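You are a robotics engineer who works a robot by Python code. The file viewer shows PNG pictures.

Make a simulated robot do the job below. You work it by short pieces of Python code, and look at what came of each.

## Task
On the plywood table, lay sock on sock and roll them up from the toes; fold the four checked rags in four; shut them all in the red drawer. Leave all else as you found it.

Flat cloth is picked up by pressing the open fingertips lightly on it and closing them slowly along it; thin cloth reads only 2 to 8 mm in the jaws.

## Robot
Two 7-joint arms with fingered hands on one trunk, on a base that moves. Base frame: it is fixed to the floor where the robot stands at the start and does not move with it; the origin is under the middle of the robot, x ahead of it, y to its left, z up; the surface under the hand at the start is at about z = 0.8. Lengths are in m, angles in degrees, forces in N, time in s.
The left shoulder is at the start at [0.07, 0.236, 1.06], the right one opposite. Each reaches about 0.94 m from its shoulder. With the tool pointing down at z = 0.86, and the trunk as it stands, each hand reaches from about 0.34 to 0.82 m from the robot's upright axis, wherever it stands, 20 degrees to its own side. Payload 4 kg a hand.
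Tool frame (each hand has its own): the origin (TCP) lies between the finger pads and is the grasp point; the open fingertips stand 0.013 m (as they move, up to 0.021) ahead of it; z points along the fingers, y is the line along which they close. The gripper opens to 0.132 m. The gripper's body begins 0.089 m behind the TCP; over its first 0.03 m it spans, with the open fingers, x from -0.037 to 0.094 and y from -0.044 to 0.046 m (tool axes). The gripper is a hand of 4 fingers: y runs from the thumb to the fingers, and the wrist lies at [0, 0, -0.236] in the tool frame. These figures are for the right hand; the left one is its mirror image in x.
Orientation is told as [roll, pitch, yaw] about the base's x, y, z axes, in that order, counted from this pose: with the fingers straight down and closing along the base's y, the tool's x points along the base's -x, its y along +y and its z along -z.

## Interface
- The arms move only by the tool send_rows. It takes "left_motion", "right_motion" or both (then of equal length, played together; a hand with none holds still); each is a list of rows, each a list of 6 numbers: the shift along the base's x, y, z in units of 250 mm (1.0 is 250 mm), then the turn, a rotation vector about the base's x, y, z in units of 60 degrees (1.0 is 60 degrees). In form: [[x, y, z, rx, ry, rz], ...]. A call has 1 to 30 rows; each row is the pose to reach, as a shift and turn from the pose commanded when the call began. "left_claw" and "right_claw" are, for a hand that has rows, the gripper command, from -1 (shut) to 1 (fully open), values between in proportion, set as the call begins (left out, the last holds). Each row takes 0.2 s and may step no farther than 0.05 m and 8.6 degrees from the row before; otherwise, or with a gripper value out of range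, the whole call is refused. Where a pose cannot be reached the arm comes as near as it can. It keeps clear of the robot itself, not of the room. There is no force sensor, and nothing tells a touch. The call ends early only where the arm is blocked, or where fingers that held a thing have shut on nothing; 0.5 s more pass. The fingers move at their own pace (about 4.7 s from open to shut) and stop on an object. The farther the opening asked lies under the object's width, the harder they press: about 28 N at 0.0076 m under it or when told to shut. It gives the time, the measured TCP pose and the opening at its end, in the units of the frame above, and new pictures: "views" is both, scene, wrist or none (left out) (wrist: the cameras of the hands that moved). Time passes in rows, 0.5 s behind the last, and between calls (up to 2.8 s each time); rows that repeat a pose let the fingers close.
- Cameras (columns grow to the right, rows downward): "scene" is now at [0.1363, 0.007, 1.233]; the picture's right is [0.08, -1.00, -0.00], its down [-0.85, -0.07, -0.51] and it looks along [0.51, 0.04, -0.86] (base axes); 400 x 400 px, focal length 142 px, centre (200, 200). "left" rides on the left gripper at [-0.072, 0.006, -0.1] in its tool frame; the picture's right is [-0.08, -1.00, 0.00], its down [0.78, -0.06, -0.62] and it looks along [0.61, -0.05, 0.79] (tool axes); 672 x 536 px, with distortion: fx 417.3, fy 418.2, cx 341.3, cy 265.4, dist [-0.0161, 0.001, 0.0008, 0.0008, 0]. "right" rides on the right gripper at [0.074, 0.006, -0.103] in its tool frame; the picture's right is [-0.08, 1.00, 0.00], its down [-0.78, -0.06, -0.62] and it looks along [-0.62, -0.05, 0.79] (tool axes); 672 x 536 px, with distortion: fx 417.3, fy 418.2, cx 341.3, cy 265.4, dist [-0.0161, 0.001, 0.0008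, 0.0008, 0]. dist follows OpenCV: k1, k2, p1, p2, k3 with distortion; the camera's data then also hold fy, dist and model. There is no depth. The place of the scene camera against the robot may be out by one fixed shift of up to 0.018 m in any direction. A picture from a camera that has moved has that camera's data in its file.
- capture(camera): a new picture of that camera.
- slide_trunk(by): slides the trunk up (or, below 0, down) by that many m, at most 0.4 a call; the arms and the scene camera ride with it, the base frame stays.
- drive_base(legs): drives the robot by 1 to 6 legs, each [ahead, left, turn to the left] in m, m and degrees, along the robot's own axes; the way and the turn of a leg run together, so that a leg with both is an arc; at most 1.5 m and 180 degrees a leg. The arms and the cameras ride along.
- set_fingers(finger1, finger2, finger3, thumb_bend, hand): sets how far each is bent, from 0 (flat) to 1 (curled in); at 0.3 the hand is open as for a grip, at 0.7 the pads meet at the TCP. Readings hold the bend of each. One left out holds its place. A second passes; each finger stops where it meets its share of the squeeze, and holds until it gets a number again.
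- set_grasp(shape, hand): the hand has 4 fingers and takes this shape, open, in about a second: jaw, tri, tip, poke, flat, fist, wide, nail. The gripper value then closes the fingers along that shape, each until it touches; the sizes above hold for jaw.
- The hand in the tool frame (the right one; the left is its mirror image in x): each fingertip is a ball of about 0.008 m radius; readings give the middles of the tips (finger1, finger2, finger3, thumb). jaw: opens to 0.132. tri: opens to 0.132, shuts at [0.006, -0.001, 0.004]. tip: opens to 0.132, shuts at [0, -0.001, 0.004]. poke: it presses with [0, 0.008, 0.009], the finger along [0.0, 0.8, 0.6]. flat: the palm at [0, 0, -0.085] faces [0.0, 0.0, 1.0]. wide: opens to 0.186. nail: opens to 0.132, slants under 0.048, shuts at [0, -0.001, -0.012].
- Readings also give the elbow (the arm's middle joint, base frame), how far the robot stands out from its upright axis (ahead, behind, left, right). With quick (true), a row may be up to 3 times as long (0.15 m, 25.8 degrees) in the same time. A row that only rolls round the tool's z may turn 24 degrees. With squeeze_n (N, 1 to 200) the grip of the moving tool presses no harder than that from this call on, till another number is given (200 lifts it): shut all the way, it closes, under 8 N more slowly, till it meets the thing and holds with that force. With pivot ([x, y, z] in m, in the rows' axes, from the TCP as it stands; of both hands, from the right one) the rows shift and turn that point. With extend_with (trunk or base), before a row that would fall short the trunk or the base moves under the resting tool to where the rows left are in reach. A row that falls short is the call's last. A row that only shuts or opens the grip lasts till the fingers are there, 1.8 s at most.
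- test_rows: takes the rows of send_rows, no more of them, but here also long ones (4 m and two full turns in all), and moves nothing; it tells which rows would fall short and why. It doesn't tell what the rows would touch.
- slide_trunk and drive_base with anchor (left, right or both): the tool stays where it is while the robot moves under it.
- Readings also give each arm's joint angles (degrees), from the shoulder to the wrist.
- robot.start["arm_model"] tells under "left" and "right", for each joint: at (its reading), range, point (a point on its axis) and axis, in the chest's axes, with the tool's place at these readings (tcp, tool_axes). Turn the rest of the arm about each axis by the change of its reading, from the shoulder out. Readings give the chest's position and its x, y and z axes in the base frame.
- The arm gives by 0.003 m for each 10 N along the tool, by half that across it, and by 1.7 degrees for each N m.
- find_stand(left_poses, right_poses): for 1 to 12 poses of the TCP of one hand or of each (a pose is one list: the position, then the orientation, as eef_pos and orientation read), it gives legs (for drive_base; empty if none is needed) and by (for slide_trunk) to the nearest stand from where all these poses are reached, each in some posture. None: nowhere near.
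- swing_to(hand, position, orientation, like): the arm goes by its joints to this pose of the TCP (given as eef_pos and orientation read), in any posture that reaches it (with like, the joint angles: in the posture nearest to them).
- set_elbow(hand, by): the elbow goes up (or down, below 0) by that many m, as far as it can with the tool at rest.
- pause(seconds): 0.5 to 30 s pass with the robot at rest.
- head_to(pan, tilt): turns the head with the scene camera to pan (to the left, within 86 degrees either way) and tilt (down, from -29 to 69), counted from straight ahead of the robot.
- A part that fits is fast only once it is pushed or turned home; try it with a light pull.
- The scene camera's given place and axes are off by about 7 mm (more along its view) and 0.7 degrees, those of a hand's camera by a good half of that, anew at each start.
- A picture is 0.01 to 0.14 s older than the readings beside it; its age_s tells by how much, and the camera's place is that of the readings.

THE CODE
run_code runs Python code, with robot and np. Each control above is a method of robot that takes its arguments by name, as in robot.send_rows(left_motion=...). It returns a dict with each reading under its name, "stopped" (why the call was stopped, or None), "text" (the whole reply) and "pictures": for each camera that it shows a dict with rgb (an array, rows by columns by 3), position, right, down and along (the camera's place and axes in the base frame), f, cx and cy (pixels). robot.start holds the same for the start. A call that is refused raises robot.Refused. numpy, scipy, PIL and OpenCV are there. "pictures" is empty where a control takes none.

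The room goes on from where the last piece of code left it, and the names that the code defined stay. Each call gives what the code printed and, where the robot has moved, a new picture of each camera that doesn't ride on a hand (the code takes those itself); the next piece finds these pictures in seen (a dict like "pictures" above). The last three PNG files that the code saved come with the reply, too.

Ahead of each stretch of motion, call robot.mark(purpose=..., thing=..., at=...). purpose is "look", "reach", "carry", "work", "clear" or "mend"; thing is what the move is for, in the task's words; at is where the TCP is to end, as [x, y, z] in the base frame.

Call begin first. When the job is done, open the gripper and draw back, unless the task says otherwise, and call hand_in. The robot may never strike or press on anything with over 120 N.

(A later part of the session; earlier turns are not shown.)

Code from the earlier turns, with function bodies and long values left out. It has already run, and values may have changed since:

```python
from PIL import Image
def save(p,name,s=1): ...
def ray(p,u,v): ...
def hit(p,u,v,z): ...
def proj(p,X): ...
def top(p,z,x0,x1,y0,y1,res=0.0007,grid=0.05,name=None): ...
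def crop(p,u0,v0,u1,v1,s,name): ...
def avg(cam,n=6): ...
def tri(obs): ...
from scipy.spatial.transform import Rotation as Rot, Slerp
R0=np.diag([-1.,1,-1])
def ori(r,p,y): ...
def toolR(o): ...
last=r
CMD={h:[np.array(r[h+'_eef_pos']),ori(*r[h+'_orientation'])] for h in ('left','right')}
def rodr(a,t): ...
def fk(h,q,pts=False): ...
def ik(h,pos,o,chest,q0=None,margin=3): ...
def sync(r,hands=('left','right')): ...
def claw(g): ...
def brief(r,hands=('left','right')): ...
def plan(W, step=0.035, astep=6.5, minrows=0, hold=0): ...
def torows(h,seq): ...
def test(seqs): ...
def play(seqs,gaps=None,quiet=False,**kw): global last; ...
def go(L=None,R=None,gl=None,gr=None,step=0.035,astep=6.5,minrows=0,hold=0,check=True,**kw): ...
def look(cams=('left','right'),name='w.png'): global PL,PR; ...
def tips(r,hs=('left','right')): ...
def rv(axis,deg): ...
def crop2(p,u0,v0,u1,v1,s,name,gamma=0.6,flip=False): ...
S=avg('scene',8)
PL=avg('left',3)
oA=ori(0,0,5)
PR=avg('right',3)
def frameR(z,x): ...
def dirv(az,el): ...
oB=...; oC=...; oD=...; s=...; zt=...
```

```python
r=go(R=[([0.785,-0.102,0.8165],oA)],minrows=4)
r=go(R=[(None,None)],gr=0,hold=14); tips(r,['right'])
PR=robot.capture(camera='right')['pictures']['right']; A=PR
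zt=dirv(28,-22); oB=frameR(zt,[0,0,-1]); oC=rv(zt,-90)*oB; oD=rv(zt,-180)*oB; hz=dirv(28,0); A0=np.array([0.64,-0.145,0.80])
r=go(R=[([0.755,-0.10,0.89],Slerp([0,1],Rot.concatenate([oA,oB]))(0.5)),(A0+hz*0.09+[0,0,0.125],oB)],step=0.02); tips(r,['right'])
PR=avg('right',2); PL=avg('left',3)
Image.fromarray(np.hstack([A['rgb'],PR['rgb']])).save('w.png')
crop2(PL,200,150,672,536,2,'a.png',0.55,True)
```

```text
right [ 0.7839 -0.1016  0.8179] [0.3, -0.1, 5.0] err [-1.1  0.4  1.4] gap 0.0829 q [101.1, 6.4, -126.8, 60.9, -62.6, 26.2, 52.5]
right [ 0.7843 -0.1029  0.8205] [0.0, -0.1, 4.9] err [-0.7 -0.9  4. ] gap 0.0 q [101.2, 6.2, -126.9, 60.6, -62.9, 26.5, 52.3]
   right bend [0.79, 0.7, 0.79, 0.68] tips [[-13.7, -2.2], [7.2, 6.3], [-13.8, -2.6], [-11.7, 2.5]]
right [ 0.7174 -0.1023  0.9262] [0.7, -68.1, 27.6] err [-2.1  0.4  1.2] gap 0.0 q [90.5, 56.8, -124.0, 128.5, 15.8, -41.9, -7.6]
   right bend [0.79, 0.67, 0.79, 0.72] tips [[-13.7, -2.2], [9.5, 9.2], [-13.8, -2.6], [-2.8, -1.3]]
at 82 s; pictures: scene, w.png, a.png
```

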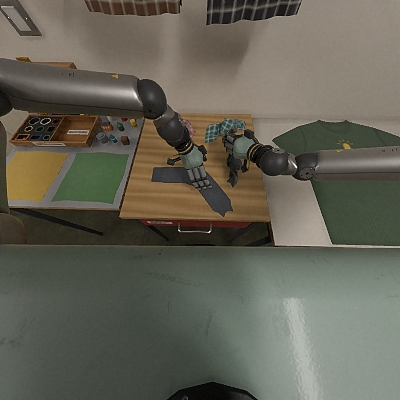

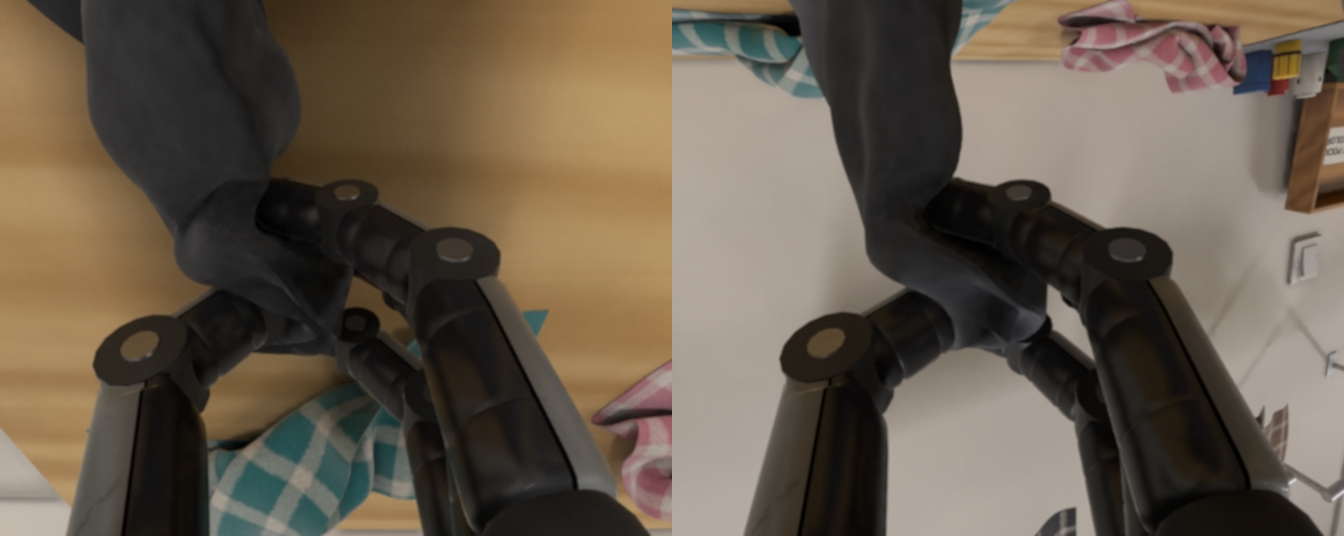

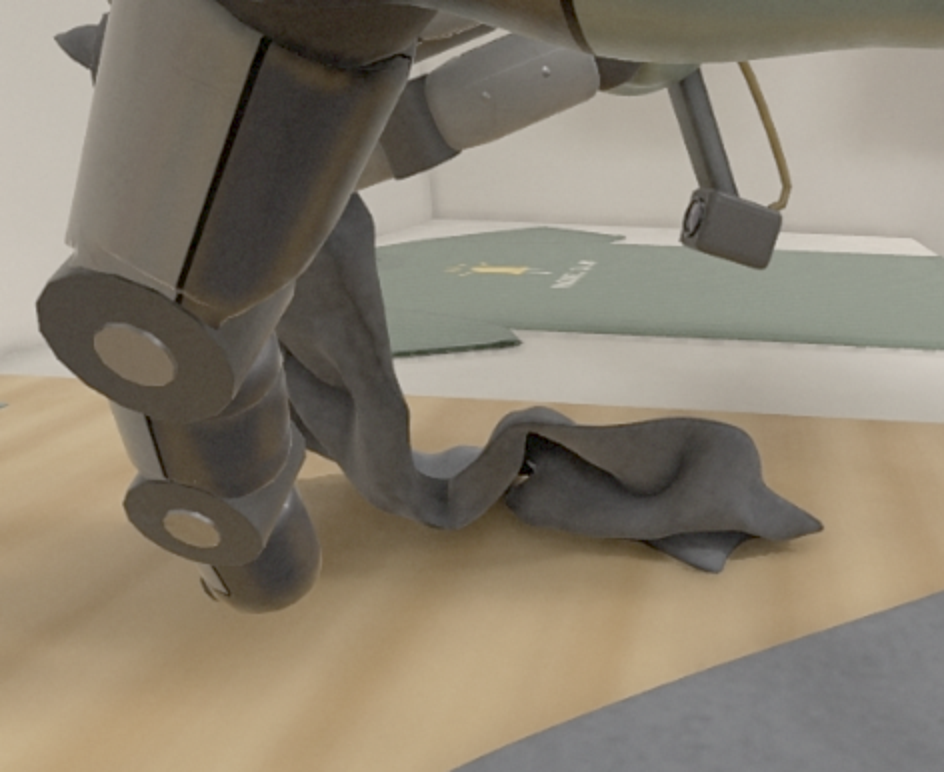

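```python
r=go(R=[(A0+hz*0.125+[0,0,0.16],oB),(A0+hz*0.125+[0,0,0.16],oC)],step=0.02,astep=8); tips(r,['right'])
A=robot.capture(camera='right')['pictures']['right']
r=go(R=[(A0+hz*0.12+[0,0,0.15],oD)],step=0.02,astep=8); tips(r,['right'])
PR=avg('right',2); PL=avg('left',3)
Image.fromarray(np.hstack([A['rgb'],PR['rgb']])).save('w.png')
crop2(PL,200,150,672,536,2,'a.png',0.55,True)
```

```text
right [ 0.7482 -0.086   0.9613] [-68.1, -0.1, 118.2] err [-2.2  0.3  1.3] gap 0.0 q [97.9, 52.6, -122.4, 125.6, 4.7, -42.0, -85.0]
   right bend [0.79, 0.67, 0.79, 0.72] tips [[-13.7, -2.2], [9.5, 9.2], [-13.8, -2.6], [-2.0, -2.2]]
right [ 0.7441 -0.0888  0.9504] [-0.6, 67.8, -152.8] err [-1.9 -0.1  0.4] gap 0.0 q [104.7, 48.9, -133.6, 125.7, 11.4, -42.9, -173.0]
   right bend [0.78, 0.67, 0.8, 0.72] tips [[-10.8, -1.7], [9.5, 9.2], [-13.8, -2.6], [-1.0, -1.1]]
at 88 s; pictures: scene, w.png, a.png
```

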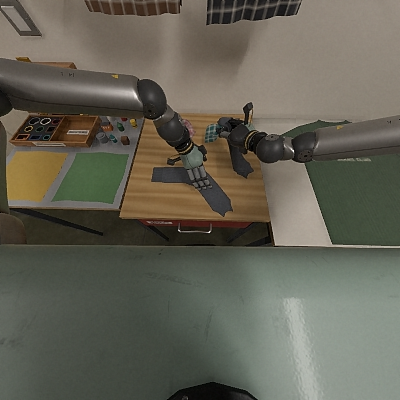

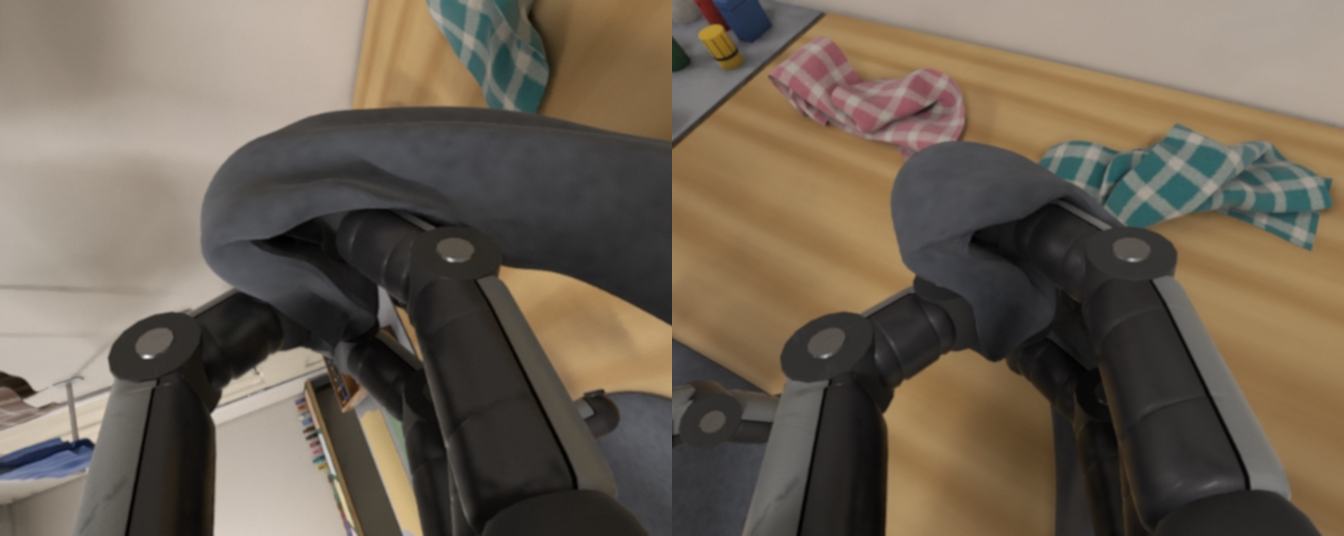

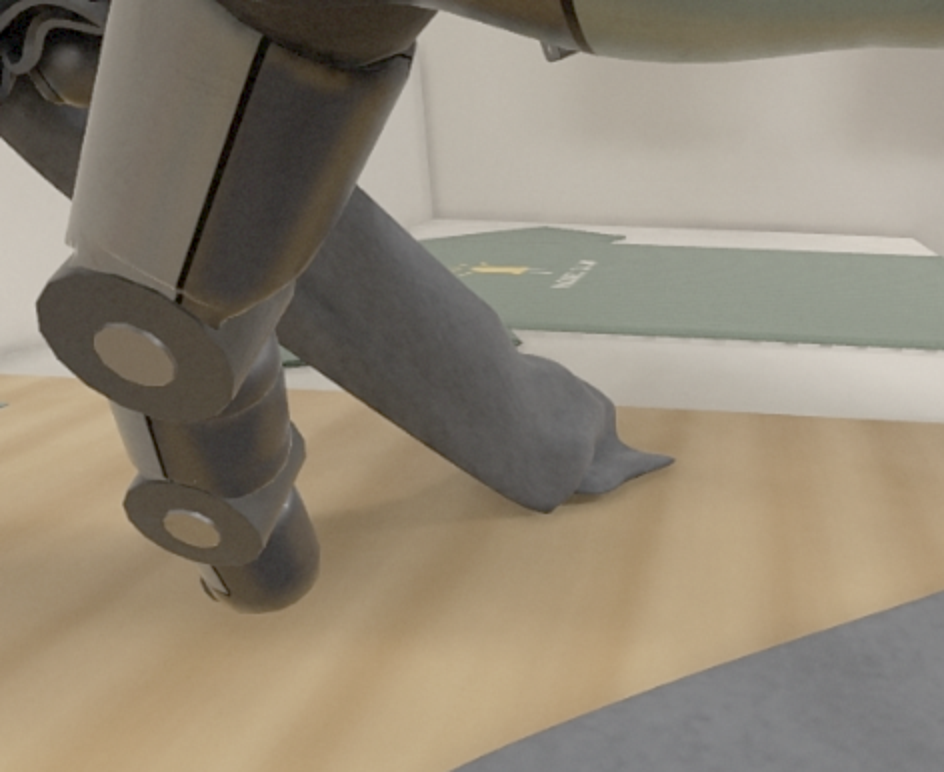

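```python
p=CMD['right'][0].copy(); prev=0
for i in range(7):
    p=p+[0,0,0.015]
    r=go(R=[(p,None)],minrows=1,check=False); tips(r,['right'])
    e=np.linalg.norm(np.array(r['right_eef_pos'])-p-[-0.002,0,0.0013])*1000; print('   defl',round(e,1))
    if e>11 or e<prev-2.5 or r['stopped']: break
    prev=e
PR=avg('right',2); PL=avg('left',3)
save(PR,'w.png'); crop2(PL,200,150,672,536,2,'a.png',0.55,True)
```

```text
right [ 0.7431 -0.0883  0.9652] [-0.7, 67.7, -152.9] err [-2.9  0.4  0.2] gap 0.0 q [106.9, 49.6, -132.3, 126.9, 7.2, -42.9, -169.8]
   right bend [0.78, 0.67, 0.8, 0.72] tips [[-11.1, 0.2], [9.5, 9.2], [-13.8, -2.6], [-1.0, -1.1]]
   defl 1.4
right [ 0.7422 -0.0889  0.9796] [-0.7, 67.6, -153.0] err [-3.8 -0.2 -0.4] gap 0.0 q [109.8, 50.0, -132.0, 127.9, 3.4, -42.7, -166.3]
   right bend [0.77, 0.67, 0.8, 0.72] tips [[-9.8, 0.0], [9.5, 9.2], [-13.8, -2.6], [-1.0, -1.1]]
   defl 2.5
right [ 0.7413 -0.0889  0.9929] [-1.4, 67.6, -153.3] err [-4.7 -0.2 -2.1] gap 0.0 q [111.6, 50.7, -130.9, 128.7, 0.2, -41.7, -163.8]
   right bend [0.77, 0.67, 0.8, 0.72] tips [[-8.4, 0.7], [9.5, 9.2], [-13.8, -2.6], [-2.4, -2.1]]
   defl 4.3
right [ 0.742  -0.0895  1.0069] [-1.3, 67.4, -153.2] err [-4.  -0.8 -3.1] gap 0.0 q [114.6, 50.6, -130.7, 129.3, -3.5, -41.1, -160.0]
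   right bend [0.76, 0.67, 0.8, 0.72] tips [[-7.5, 2.4], [9.5, 9.2], [-13.8, -2.6], [-2.4, -2.1]]
   defl 4.9
right [ 0.7406 -0.0898  1.0186] [-1.5, 67.0, -153.4] err [-5.4 -1.1 -6.4] gap 0.0 q [116.7, 50.9, -129.6, 129.9, -7.5, -40.3, -156.6]
   right bend [0.75, 0.67, 0.8, 0.72] tips [[-5.7, 3.6], [9.5, 9.2], [-13.8, -2.6], [-2.4, -2.1]]
   defl 8.5
right [ 0.7399 -0.0908  1.0322] [-1.8, 66.7, -153.8] err [-6.1 -2.1 -7.8] gap 0.0 q [118.9, 51.3, -128.5, 130.5, -11.5, -39.2, -153.2]
   right bend [0.74, 0.67, 0.8, 0.72] tips [[-2.4, 3.2], [9.5, 9.2], [-13.8, -2.6], [-2.4, -2.1]]
   defl 10.2
right [ 0.7393 -0.0911  1.0443] [-2.2, 66.3, -154.1] err [ -6.7  -2.4 -10.7] gap 0.0 q [120.9, 51.3, -127.3, 130.8, -15.3, -37.9, -149.7]
   right bend [0.74, 0.67, 0.8, 0.72] tips [[-1.6, 5.0], [9.5, 9.2], [-13.8, -2.6], [-2.4, -2.1]]
   defl 13.1
at 93 s; pictures: scene, w.png, a.png
```

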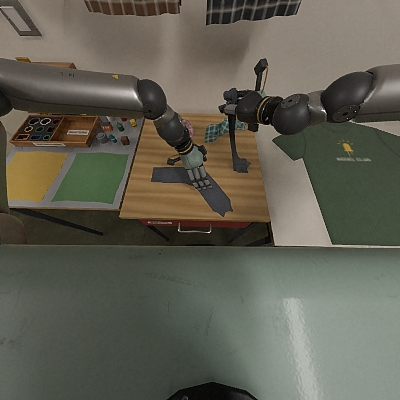

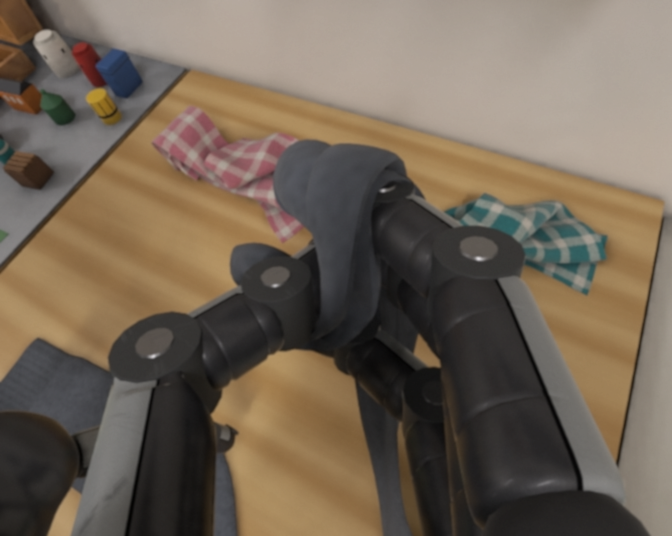

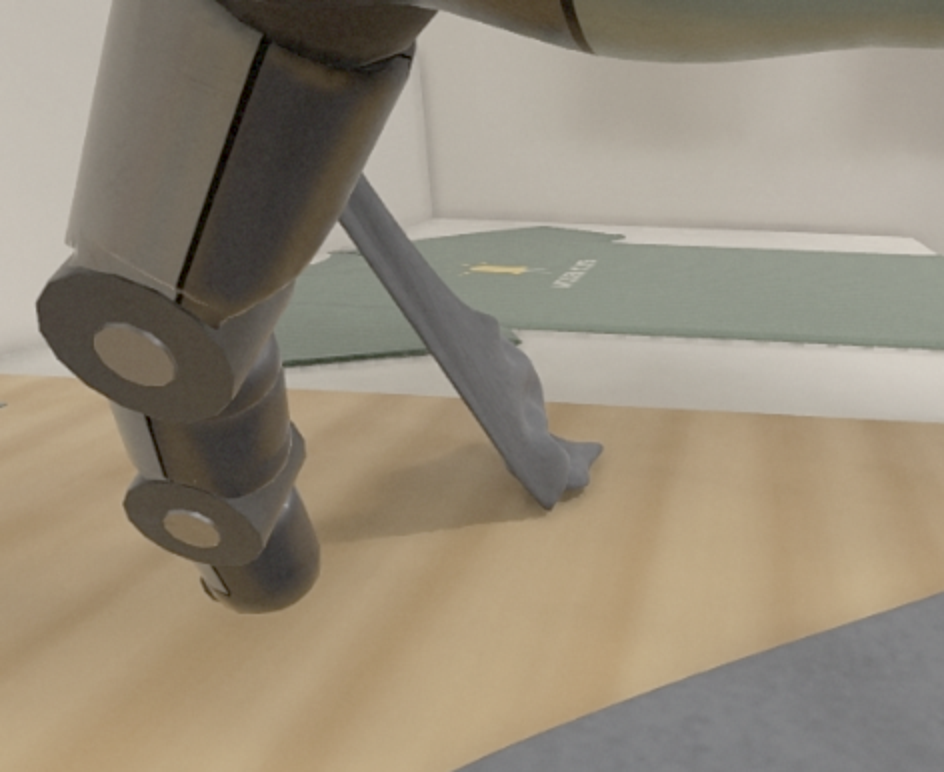

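```python
def defl(r,h='right'): return np.linalg.norm(np.array(r[h+'_eef_pos'])-CMD[h][0]-[-0.002,0,0.0013])*1000
r=go(R=[([0.72,-0.105,1.07],None),([0.685,-0.125,1.08],None)],step=0.012); tips(r,['right']); prev=defl(r); print(prev)
p=CMD['right'][0].copy()
for i in range(6):
    if prev<4 or prev>18: break
    p=p+[0,0,0.012]
    r=go(R=[(p,None)],minrows=1,check=False); tips(r,['right'])
    e=defl(r); print('   defl',round(e,1))
    if e<prev-4 or r['stopped']: break
    prev=e
PR=avg('right',2); PL=avg('left',3)
save(PR,'w.png'); crop2(PL,200,150,672,536,2,'a.png',0.55,True)
```

```text
right [ 0.6801 -0.1266  1.0732] [-2.5, 66.1, -154.2] err [-4.9 -1.6 -6.8] gap 0.0 q [126.6, 64.7, -123.6, 142.4, -26.4, -35.8, -147.2]
   right bend [0.73, 0.67, 0.8, 0.72] tips [[-0.9, 4.4], [9.5, 9.2], [-13.8, -2.6], [-2.4, -2.1]]
8.750999942863638
right [ 0.6797 -0.1276  1.081 ] [-2.5, 65.8, -154.2] err [ -5.3  -2.6 -11. ] gap 0.0 q [128.2, 64.7, -122.6, 142.5, -29.1, -34.2, -144.7]
   right bend [0.73, 0.67, 0.8, 0.72] tips [[0.3, 5.3], [9.5, 9.2], [-13.8, -2.6], [-2.4, -2.1]]
   defl 13.0
right [ 0.6786 -0.1274  1.0895] [-2.7, 65.1, -154.4] err [ -6.4  -2.4 -14.5] gap 0.0 q [130.5, 63.9, -121.9, 142.5, -32.2, -32.4, -141.1]
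   right bend [0.73, 0.67, 0.8, 0.72] tips [[0.4, 6.1], [9.5, 9.2], [-13.8, -2.6], [-2.4, -2.1]]
   defl 16.6
right [ 0.6782 -0.1285  1.097 ] [-3.0, 64.3, -154.7] err [ -6.8  -3.5 -19. ] gap 0.0 q [132.9, 63.4, -121.8, 142.3, -34.5, -30.3, -138.4]
   right bend [0.72, 0.67, 0.8, 0.72] tips [[0.6, 5.9], [9.5, 9.2], [-13.8, -2.6], [-1.1, -1.5]]
   defl 21.2
at 98 s; pictures: scene, w.png, a.png
```

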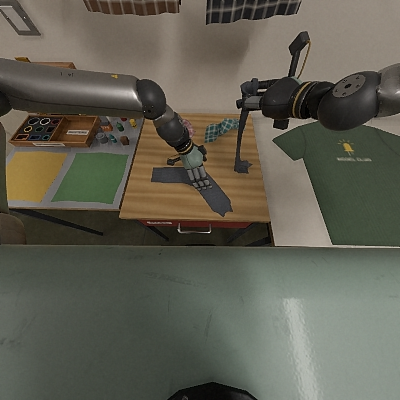

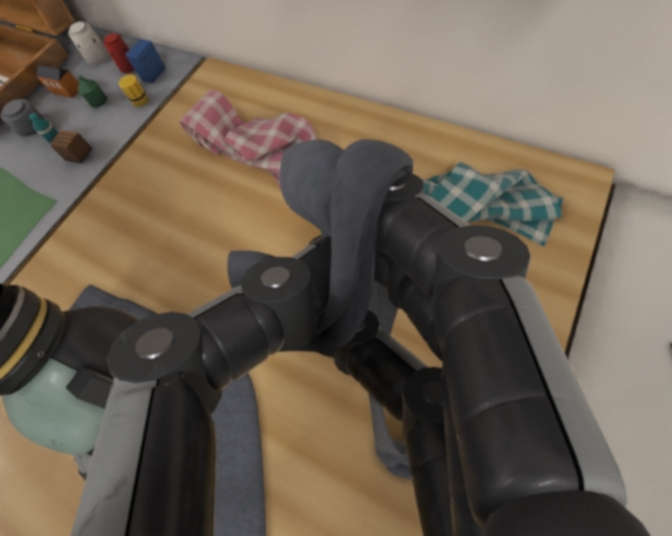

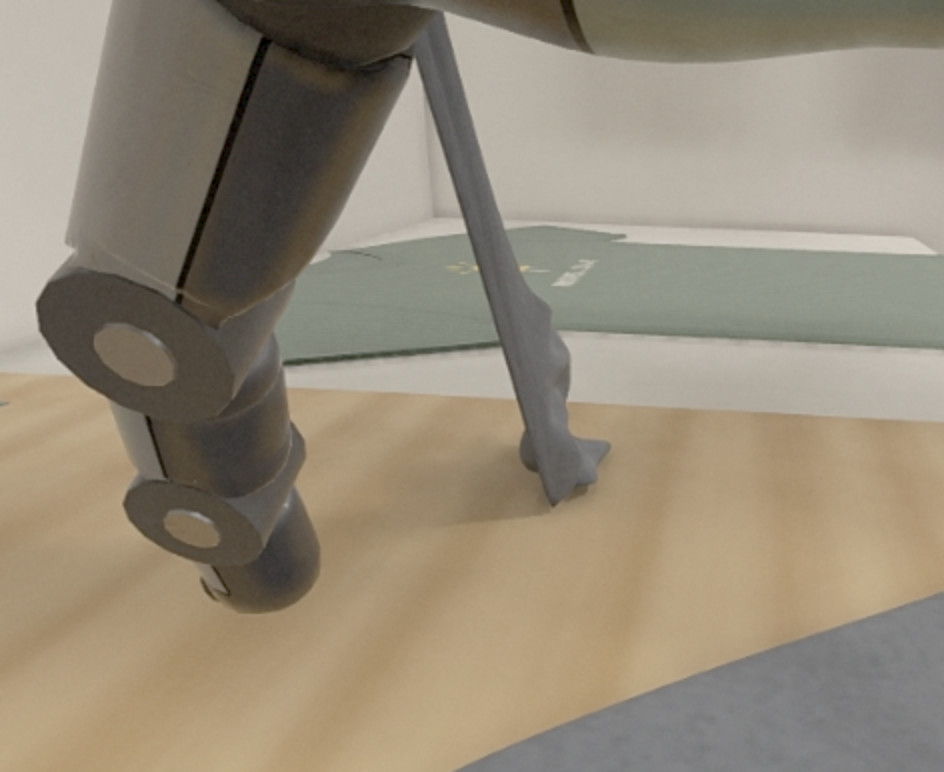

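```python
print([hit(PL,395.5,283.5,z).round(4) for z in (0.794,0.797,0.80)])
PLa=PL
oL=rv([1,0,0],-25)*ori(0,0,90)
r=go(R=[([0.69,-0.13,1.06],None)],L=[([0.638,-0.105,0.835],oL)],step=0.02); print(defl(r))
PL=avg('left',8); crop2(PL,150,100,560,440,2.5,'a.png',0.55,True)
```

```text
[array([ 0.6418, -0.154 ,  0.794 ]), array([ 0.6406, -0.1477,  0.797 ]), array([ 0.6393, -0.1413,  0.8   ])]
left [ 0.6363 -0.1053  0.8361] [-0.2, 24.7, 89.7] err [-1.7 -0.3  1.1] gap 0.1186 q [94.6, 13.4, -106.7, 94.2, -49.5, 6.7, -7.5]
right [ 0.6866 -0.1315  1.0608] [-1.1, 67.4, -153.0] err [-3.4 -1.5  0.8] gap 0.0 q [123.7, 65.9, -125.8, 141.4, -19.9, -37.1, -154.6]
2.111871208194282
at 103 s; pictures: scene, a.png
```

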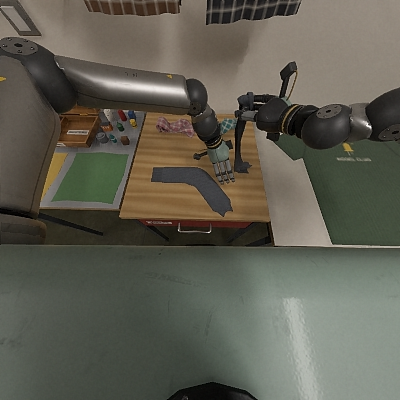

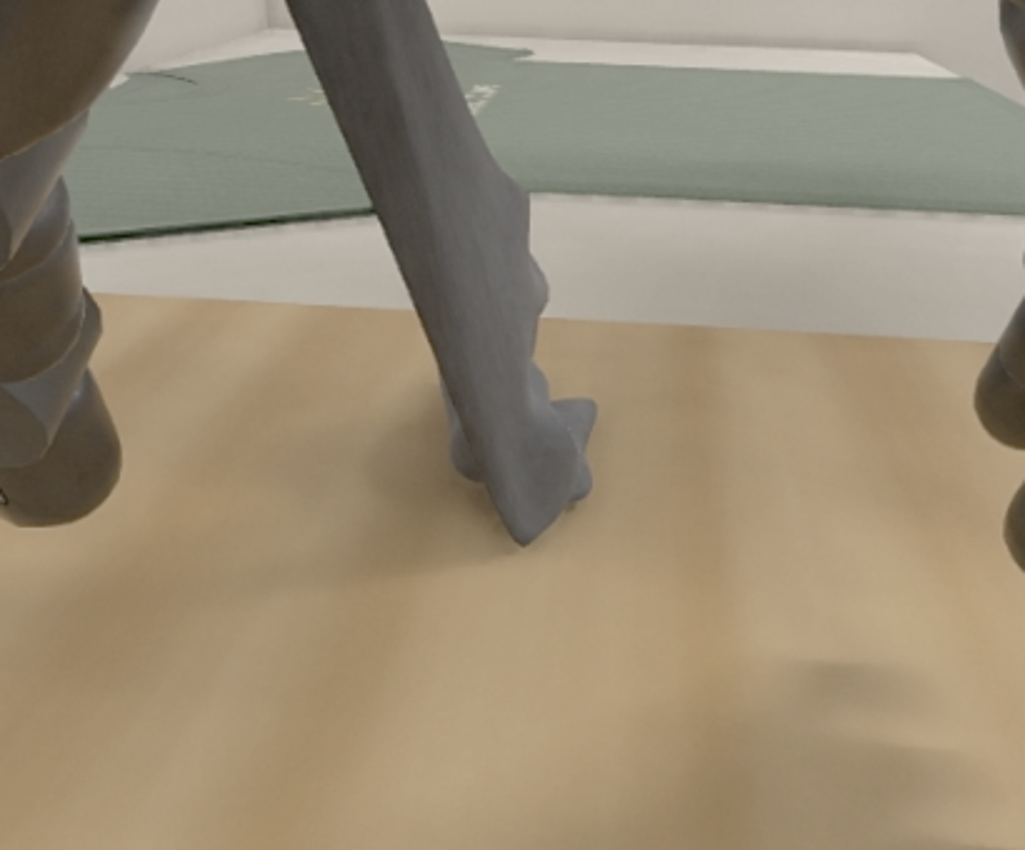

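```python
print(tri([(PLa,395.5,283.5),(PL,350,221.6)]))
AN=np.array([0.641,-0.144,0.80])
zt2=dirv(15,-15); oE=rv(zt2,-170)*frameR(zt2,[0,0,-1])
d2=np.array([0.3,-0.87,0.39]); d2/=np.linalg.norm(d2)
d1=np.array([0.27,-0.5,0.82]); d1/=np.linalg.norm(d1)
r=go(R=[(AN+d1*0.25,Slerp([0,1],Rot.concatenate([oD,oE]))(0.5)),(AN+d2*0.24,oE)],step=0.025); print(defl(r)); tips(r,['right'])
PR=avg('right',2); PL=avg('left',3)
save(PR,'w.png'); crop2(PL,150,100,560,440,2,'a.png',0.55,True)
```

```text
(array([ 0.6421, -0.1549,  0.7935]), [array([ 0.1, -0.1]), array([-0.2,  0.1])])
right hand would fall short: row 5, 6, 7, 8, 9, 10, 11, 12 (row 5: joint 3, 7 at its end (1 is at the shoulder); short by 0.021 m and 1.0 degrees; another posture of the arm reaches the last pose; with extend_with the robot looks for a place from which the rows are in reach)
Traceback (most recent call last):
  File "code38", line 7, in <module>
    r=go(R=[(AN+d1*0.25,Slerp([0,1],Rot.concatenate([oD,oE]))(0.5)),(AN+d2*0.24,oE)],step=0.025); print(defl(r)); tips(r,['right'])
  File "code7", line 60, in go
    if 'would fall short' in t: print(t); raise RuntimeError('unreachable')
                                          ^^^^^^^^^^^^^^^^^^^^^^^^^^^^^^^^^
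RuntimeError: unreachable
at 103 s; pictures: scene
```

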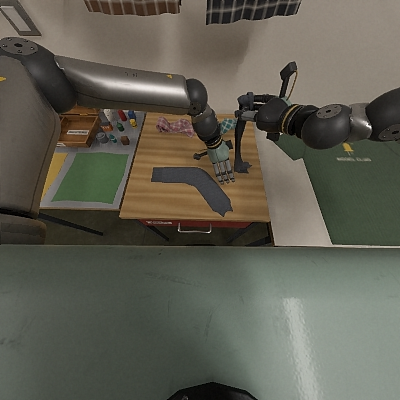

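```python
AN=np.array([0.642,-0.15,0.80])
for az,el,roll in [(28,-22,-150),(28,-22,-130),(40,-15,-140),(20,-25,-140),(45,-10,-120),(35,-15,-120)]:
  for d2 in ([0.3,-0.87,0.39],[0.5,-0.77,0.39]):
    zt2=dirv(az,el); oE=rv(zt2,roll)*frameR(zt2,[0,0,-1]); d2=np.array(d2)/np.linalg.norm(d2)
    s=plan({'right':[(AN+d1*0.25,Slerp([0,1],Rot.concatenate([oD,oE]))(0.5)),(AN+d2*0.24,oE),(AN+d2*0.32,oE)]})
    print(az,el,roll,d2.round(2),'strand in tool',(toolR(oE).T@-d2).round(2),test(s)[:120])
print((toolR(oD).T@(AN-CMD['right'][0])/np.linalg.norm(AN-CMD['right'][0])).round(2))
```

```text
28 -22 -150 [ 0.3  -0.87  0.39] strand in tool [-0.72 -0.63  0.28] every row is in reach
28 -22 -150 [ 0.5  -0.77  0.39] strand in tool [-0.8  -0.6   0.07] every row is in reach
28 -22 -130 [ 0.3  -0.87  0.39] strand in tool [-0.89 -0.35  0.28] every row is in reach
28 -22 -130 [ 0.5  -0.77  0.39] strand in tool [-0.95 -0.29  0.07] every row is in reach
40 -15 -140 [ 0.3  -0.87  0.39] strand in tool [-0.78 -0.47  0.42] every row is in reach
40 -15 -140 [ 0.5  -0.77  0.39] strand in tool [-0.85 -0.48  0.21] every row is in reach
20 -25 -140 [ 0.3  -0.87  0.39] strand in tool [-0.86 -0.48  0.18] every row is in reach
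20 -25 -140 [ 0.5  -0.77  0.39] strand in tool [-0.91 -0.4  -0.02] every row is in reach
45 -10 -120 [ 0.3  -0.87  0.39] strand in tool [-0.87 -0.14  0.46] every row is in reach
45 -10 -120 [ 0.5  -0.77  0.39] strand in tool [-0.96 -0.15  0.26] every row is in reach
35 -15 -120 [ 0.3  -0.87  0.39] strand in tool [-0.92 -0.17  0.35] every row is in reach
35 -15 -120 [ 0.5  -0.77  0.39] strand in tool [-0.98 -0.14  0.13] every row is in reach
[-0.98 -0.02  0.19]
at 103 s; pictures: scene
```

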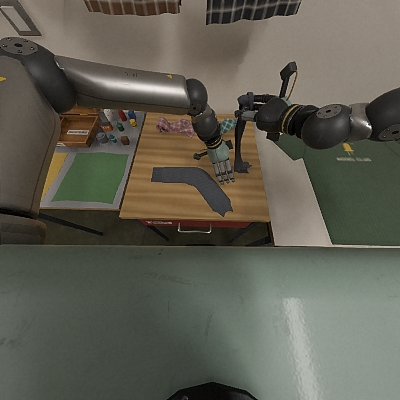

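```python
zt2=dirv(20,-25); oE=rv(zt2,-140)*frameR(zt2,[0,0,-1]); d2=np.array([0.33,-0.87,0.37]); d2/=np.linalg.norm(d2)
r=go(R=[(AN+d1*0.25,Slerp([0,1],Rot.concatenate([oD,oE]))(0.5)),(AN+d2*0.25,oE)],step=0.025); prev=defl(r); print(prev)
ims=[]
for k in range(1,8):
    r=go(R=[(AN+d2*(0.25+0.012*k),None)],minrows=1,check=False); e=defl(r); print('  defl',round(e,1),r['right_bend'])
    p=robot.capture(camera='left')['pictures']['left']; ims.append((255*(p['rgb'][150:300,270:430][::-1,::-1]/255.)**0.55).astype(np.uint8))
    if e>15 or e<prev-3 or r['stopped']: break
    prev=e
Image.fromarray(np.hstack(ims)).save('a.png')
PR=avg('right',2); save(PR,'w.png')
PL=avg('left',3); crop2(PL,150,100,560,440,2,'b.png',0.55,True)
```

```text
right [ 0.7217 -0.3651  0.8948] [-54.2, 43.8, 137.0] err [-2.7  2.1  2.4] gap 0.0 q [99.1, 88.5, -130.7, 117.2, 5.4, -9.9, -150.5]
2.4856801484910975
right [ 0.7246 -0.374   0.8988] [-54.1, 43.7, 137.3] err [-3.7  3.6  2. ] gap 0.0 q [99.7, 89.3, -129.7, 116.2, 3.6, -8.0, -150.0]
  defl 4.1 [0.74, 0.67, 0.8, 0.72]
right [ 0.7278 -0.382   0.9022] [-54.0, 43.5, 137.7] err [-4.5  6.1  1. ] gap 0.0 q [100.0, 89.7, -128.8, 114.9, 2.1, -6.1, -149.6]
  defl 6.6 [0.75, 0.67, 0.8, 0.72]
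right [ 0.7309 -0.3912  0.9051] [-53.8, 43.4, 138.1] err [-5.4  7.3 -0.6] gap 0.0 q [100.3, 90.1, -127.9, 113.5, 0.6, -4.2, -149.4]
  defl 8.2 [0.75, 0.67, 0.8, 0.72]
right [ 0.7353 -0.4018  0.9096] [-53.7, 43.4, 138.2] err [-4.9  7.1 -0.5] gap 0.0 q [100.7, 90.3, -126.9, 112.0, -0.8, -2.5, -149.1]
  defl 7.9 [0.75, 0.67, 0.8, 0.72]
right [ 0.7393 -0.4116  0.9133] [-53.6, 43.4, 138.3] err [-4.9  7.7 -1.2] gap 0.0 q [101.0, 90.5, -126.0, 110.5, -2.0, -0.9, -148.8]
  defl 8.6 [0.75, 0.67, 0.8, 0.72]
right [ 0.7436 -0.4223  0.918 ] [-53.6, 43.4, 138.2] err [-4.5  7.5 -1. ] gap 0.0 q [101.3, 90.7, -125.1, 109.0, -3.1, 0.8, -148.6]
  defl 8.2 [0.75, 0.67, 0.8, 0.72]
right [ 0.747  -0.4325  0.9215] [-53.6, 43.4, 138.3] err [-5.1  7.7 -1.9] gap 0.0 q [101.5, 90.8, -124.3, 107.5, -4.2, 2.4, -148.4]
  defl 8.9 [0.75, 0.67, 0.8, 0.72]
at 112 s; pictures: scene, a.png, w.png, b.png
```

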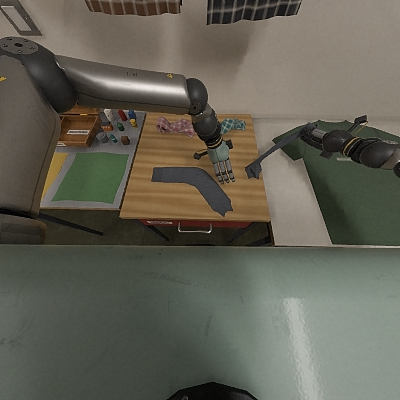

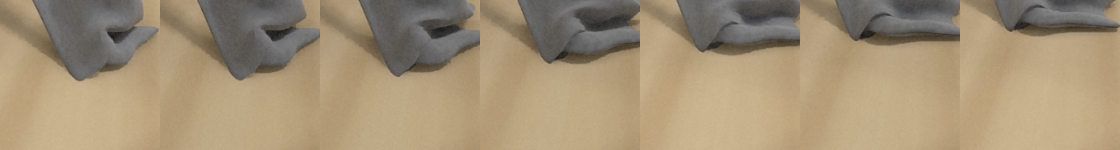

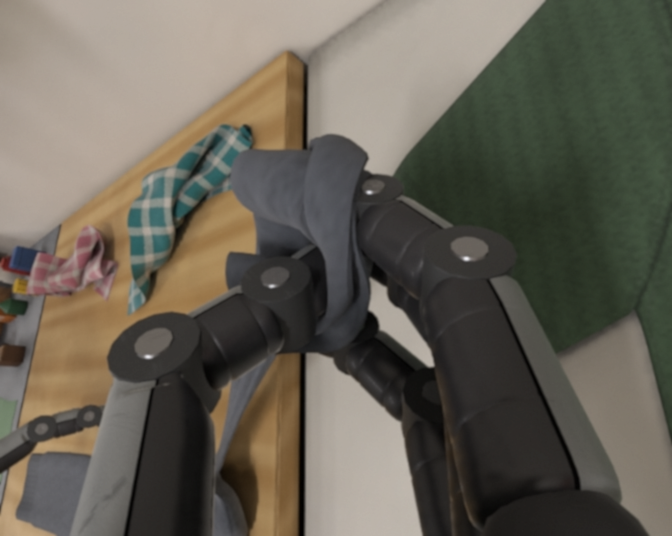

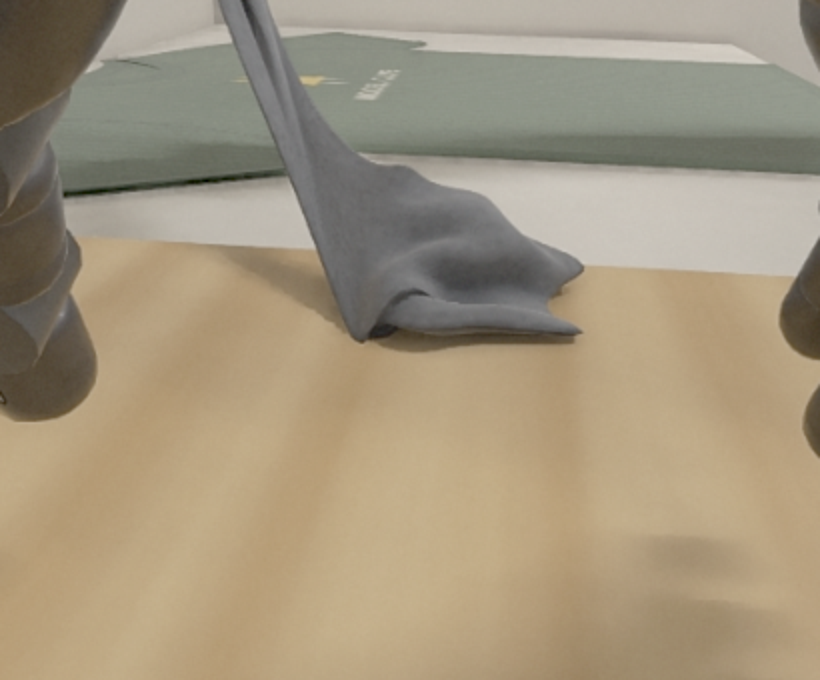

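```python
print(hit(PL,560-362/2,440-342/2,0.7935))
p=CMD['right'][0].copy(); d3=np.array([0.2,-0.9,0.42]); d3/=np.linalg.norm(d3)
r=go(R=[(p+d3*0.06,None)],step=0.008); prev=defl(r); print(prev)
for k in range(1,6):
    r=go(R=[(p+d3*(0.06+0.016*k),None)],minrows=2,check=True); e=defl(r); print('  defl',round(e,1),r['right_bend'])
    if e>15 or e<4 or r['stopped']: break
PR=avg('right',2); save(PR,'w.png')
PL=avg('left',3); crop2(PL,150,150,560,490,2,'b.png',0.55,True)
```

```text
[ 0.66228284 -0.20136656  0.7935    ]
right [ 0.76   -0.4864  0.9451] [-53.4, 43.2, 138.3] err [-3.9  7.1 -3.2] gap 0.0 q [102.6, 91.5, -119.9, 99.5, -9.8, 10.9, -148.5]
8.606331622011083
right [ 0.7655 -0.5078  0.9561] [-54.1, 43.8, 136.7] err [-1.6 -0.1  1.2] gap 0.0 q [103.0, 91.6, -118.6, 97.1, -10.6, 12.4, -148.4]
  defl 0.5 [0.79, 0.67, 0.8, 0.74]
at 119 s; pictures: scene, w.png, b.png
```

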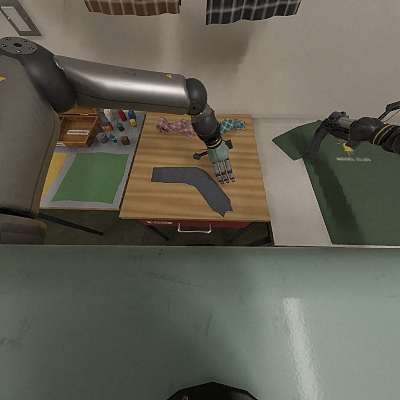

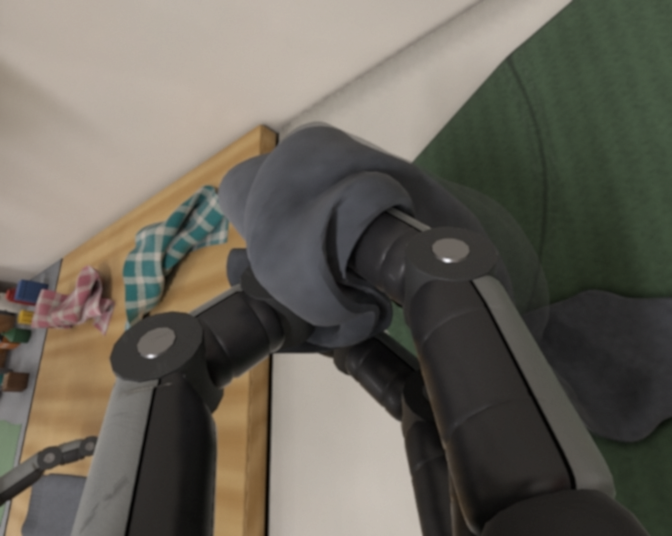

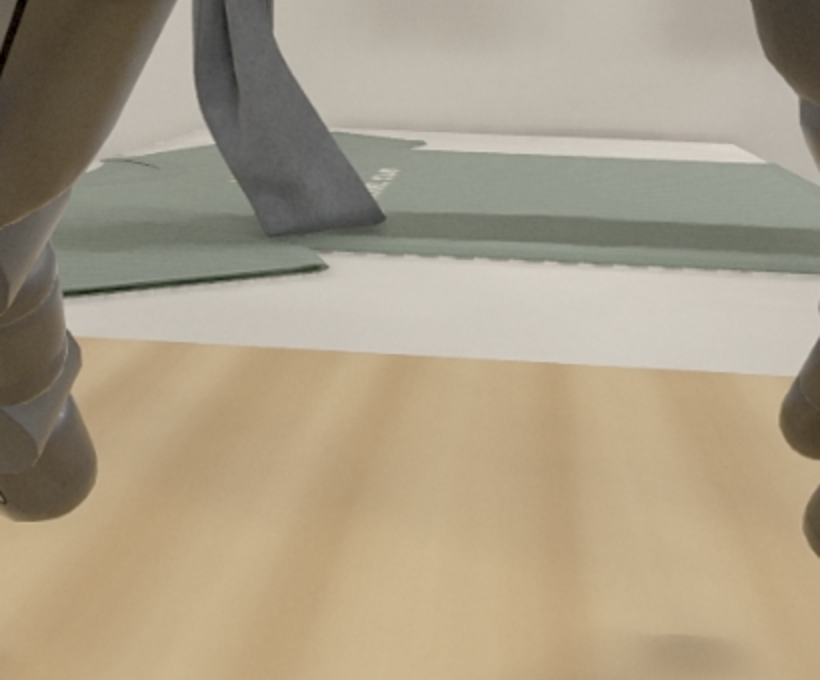

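```python
robot.mark(purpose="carry",thing="the far sock",at=[0.60,-0.14,1.20])
oF=frameR(dirv(20,-45),[0,0,-1])
oM=rv(dirv(20,-35),-70)*frameR(dirv(20,-35),[0,0,-1])
oL2=rv([1,0,0],-35)*ori(0,0,90)
r=go(R=[([0.76,-0.50,1.10],oM),([0.70,-0.38,1.19],oF),([0.60,-0.14,1.20],ori(0,-10,0))],L=[([0.63,0.0,0.88],oL),([0.61,0.1,0.93],oL2),([0.60,0.14,0.96],oL2)],step=0.03,astep=8,hold=4)
PR=avg('right',1); PL=avg('left',1)
Image.fromarray(np.hstack([PL['rgb'][::-1,::-1],PR['rgb']])).save('w.png')
S=avg('scene',4); crop2(S,110,20,320,240,4.5,'a.png',0.8)
```

```text
left [0.598  0.1398 0.9609] [0.3, 35.0, 90.1] err [-2.  -0.2  0.9] gap 0.1186 q [108.2, 60.8, -104.9, 119.4, -54.3, 24.9, -22.8]
right [ 0.5992 -0.1402  1.2014] [0.1, -10.3, 0.1] err [-0.8 -0.2  1.4] gap 0.0 q [157.3, 25.9, -119.6, 106.3, -75.6, 47.4, 72.8]
at 129 s; pictures: scene, w.png, a.png
```

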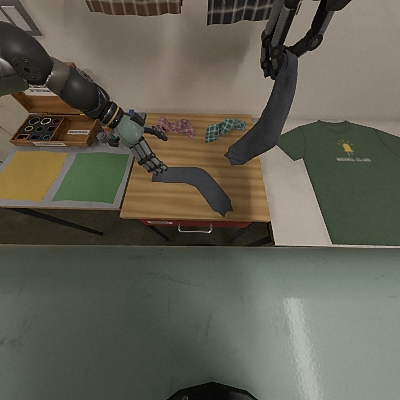

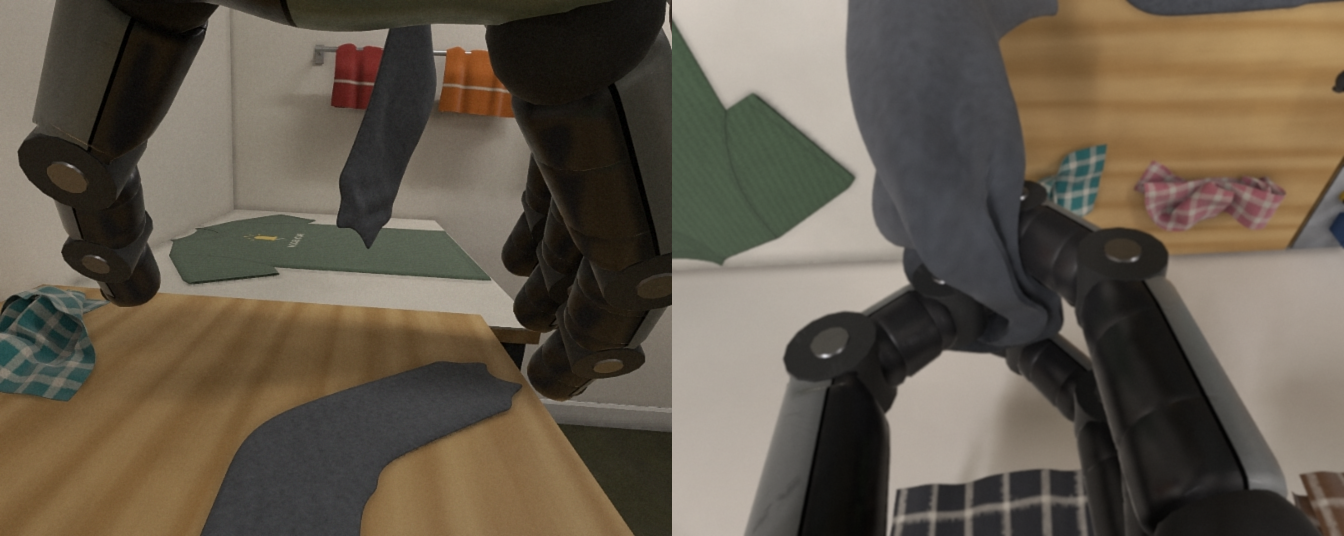

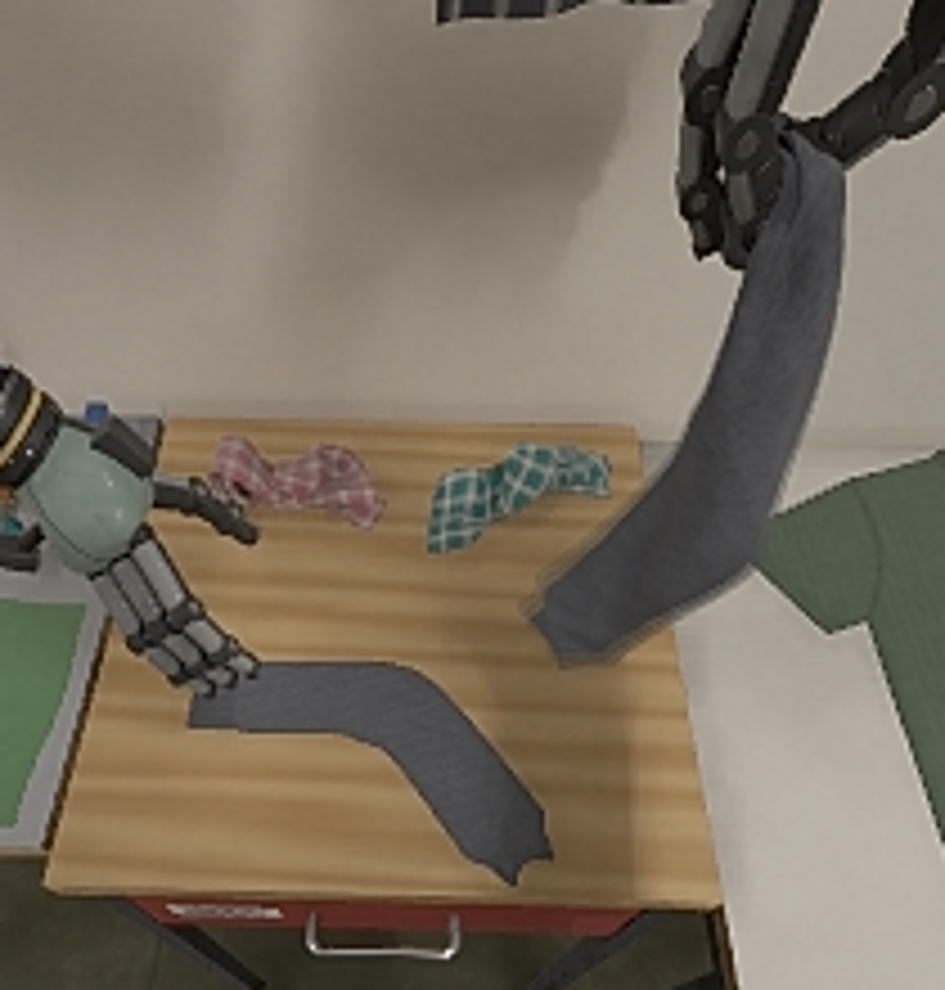

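```python
S=avg('scene',4); PL=avg('left',2)
crop2(S,200,40,320,180,7,'a.png',0.8)
crop2(PL,200,250,400,536,3,'b.png',0.6,True)
print(last['time_s'], robot.capture(camera='scene')['text'][:60])
```

```text
127.5 taken
at 130 s; pictures: a.png, b.png
```

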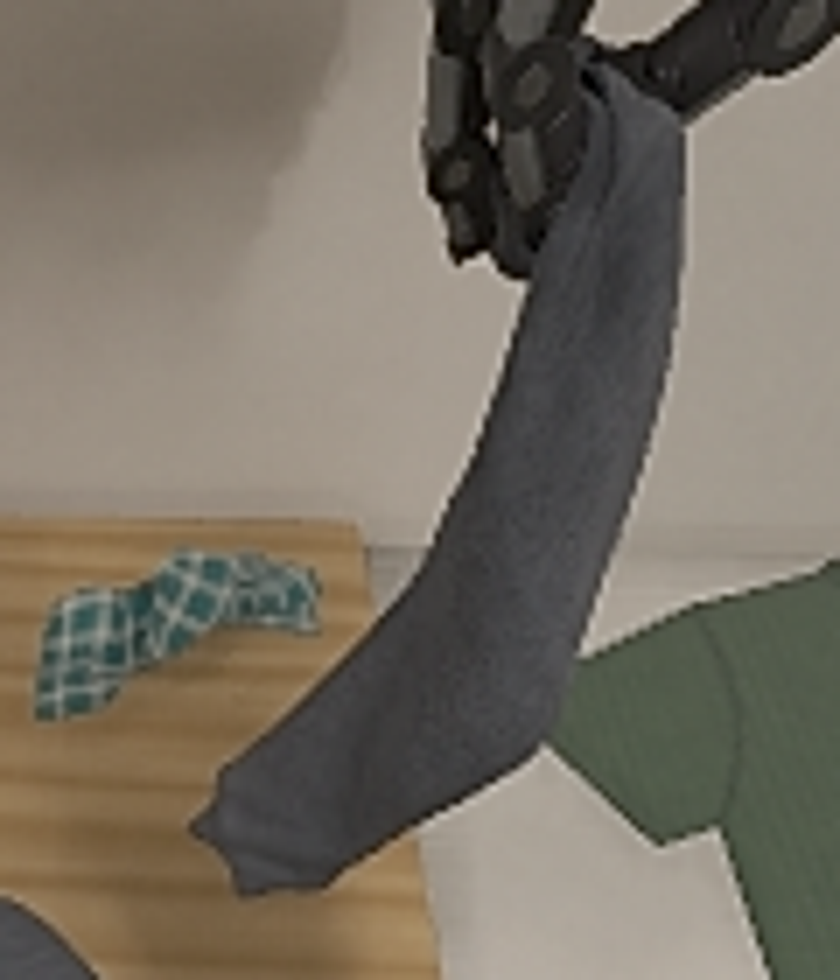

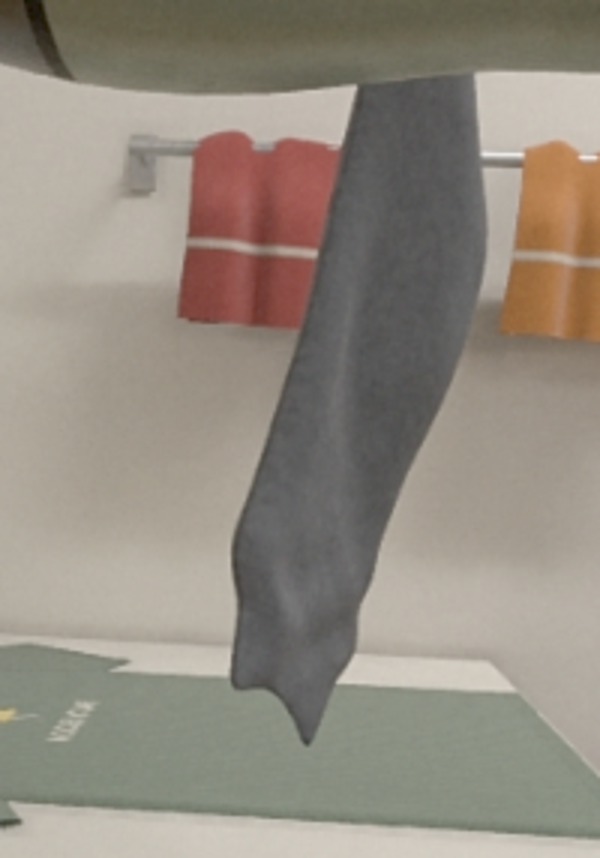

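```python
def fl(u,v,u1,v1,s): return (u1-u/s-0.5,v1-v/s-0.5)
def nf(u,v,u0,v0,s): return (u0+u/s-0.5,v0+v/s-0.5)
print('inner spike',tri([(S,*nf(190,828,200,40,7)),(PL,*fl(233,686,400,536,3))]))
print('outer spike',tri([(S,*nf(240,897,200,40,7)),(PL,*fl(307,745,400,536,3))]))
print('inner corner',tri([(S,*nf(222,768,200,40,7)),(PL,*fl(233,550,400,536,3))]))
print('outer corner',tri([(S,*nf(325,888,200,40,7)),(PL,*fl(355,650,400,536,3))]))
print('heel',tri([(S,*nf(550,730,200,40,7)),(PL,*fl(487,250,400,536,3))]))
print('instep',tri([(S,*nf(425,570,200,40,7)),(PL,*fl(335,180,400,536,3))]))
```

```text
inner spike (array([ 0.5965, -0.0949,  0.9346]), [array([-0.1,  0.9]), array([2.5, 2.6])])
outer spike (array([ 0.5718, -0.1236,  0.9111]), [array([-0.1,  0.6]), array([1.6, 1.6])])
inner corner (array([ 0.5995, -0.1041,  0.9724]), [array([-0.1,  1.2]), array([3.2, 3.5])])
outer corner (array([ 0.5572, -0.1589,  0.9365]), [array([-0.2,  0.9]), array([2.2, 2.2])])
heel (array([ 0.5241, -0.1971,  1.0677]), [array([-0.5,  2.6]), array([3.9, 5. ])])
instep (array([ 0.5802, -0.1554,  1.0833]), [array([-0.3,  4.6]), array([ 6.7, 10.7])])
at 130 s; pictures: none, as the robot has not moved
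```

```python
oG=rv([0,0,1],97)*ori(0,-10,0)
s=plan({'right':[([0.462,-0.112,1.115],oG),([0.53,0.02,0.96],oG),([0.605,0.16,0.83],oG)]}); print(test(s))
robot.mark(purpose="carry",thing="the far sock onto the near sock",at=[0.462,-0.112,1.115])
r=go(R=[([0.52,-0.125,1.16],rv([0,0,1],55)*ori(0,-10,0)),([0.470,-0.114,1.125],rv([0,0,1],92)*ori(0,-10,0)),([0.462,-0.112,1.115],oG)],L=[([0.58,0.23,0.96],None),([0.565,0.29,0.96],None),([0.56,0.30,0.96],None)],step=[0.02,0.015,0.005],astep=6,hold=3)
```

```text
every row is in reach
left [0.558  0.2995 0.9614] [0.4, 35.1, 90.2] err [-2.  -0.5  1.4] gap 0.1186 q [112.7, 81.2, -105.9, 115.3, -72.2, 34.2, -48.7]
right [ 0.4603 -0.1122  1.1162] [0.2, -10.1, 97.0] err [-1.7 -0.2  1.2] gap 0.0 q [150.4, 42.9, -106.4, 134.3, -62.4, 49.2, 5.0]
at 135 s; pictures: scene
```

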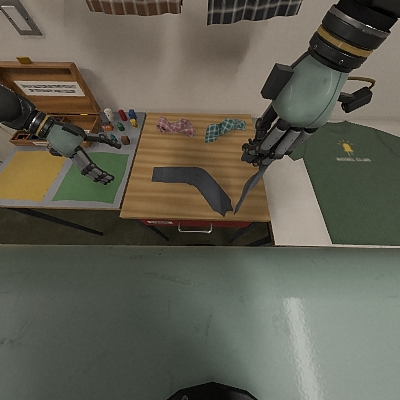

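```python
S=avg('scene',4); PL=avg('left',2)
crop2(S,140,90,320,250,6,'a.png',0.8)
crop2(PL,160,150,460,536,3,'b.png',0.6,True)
```

```text
at 136 s; pictures: a.png, b.png
```

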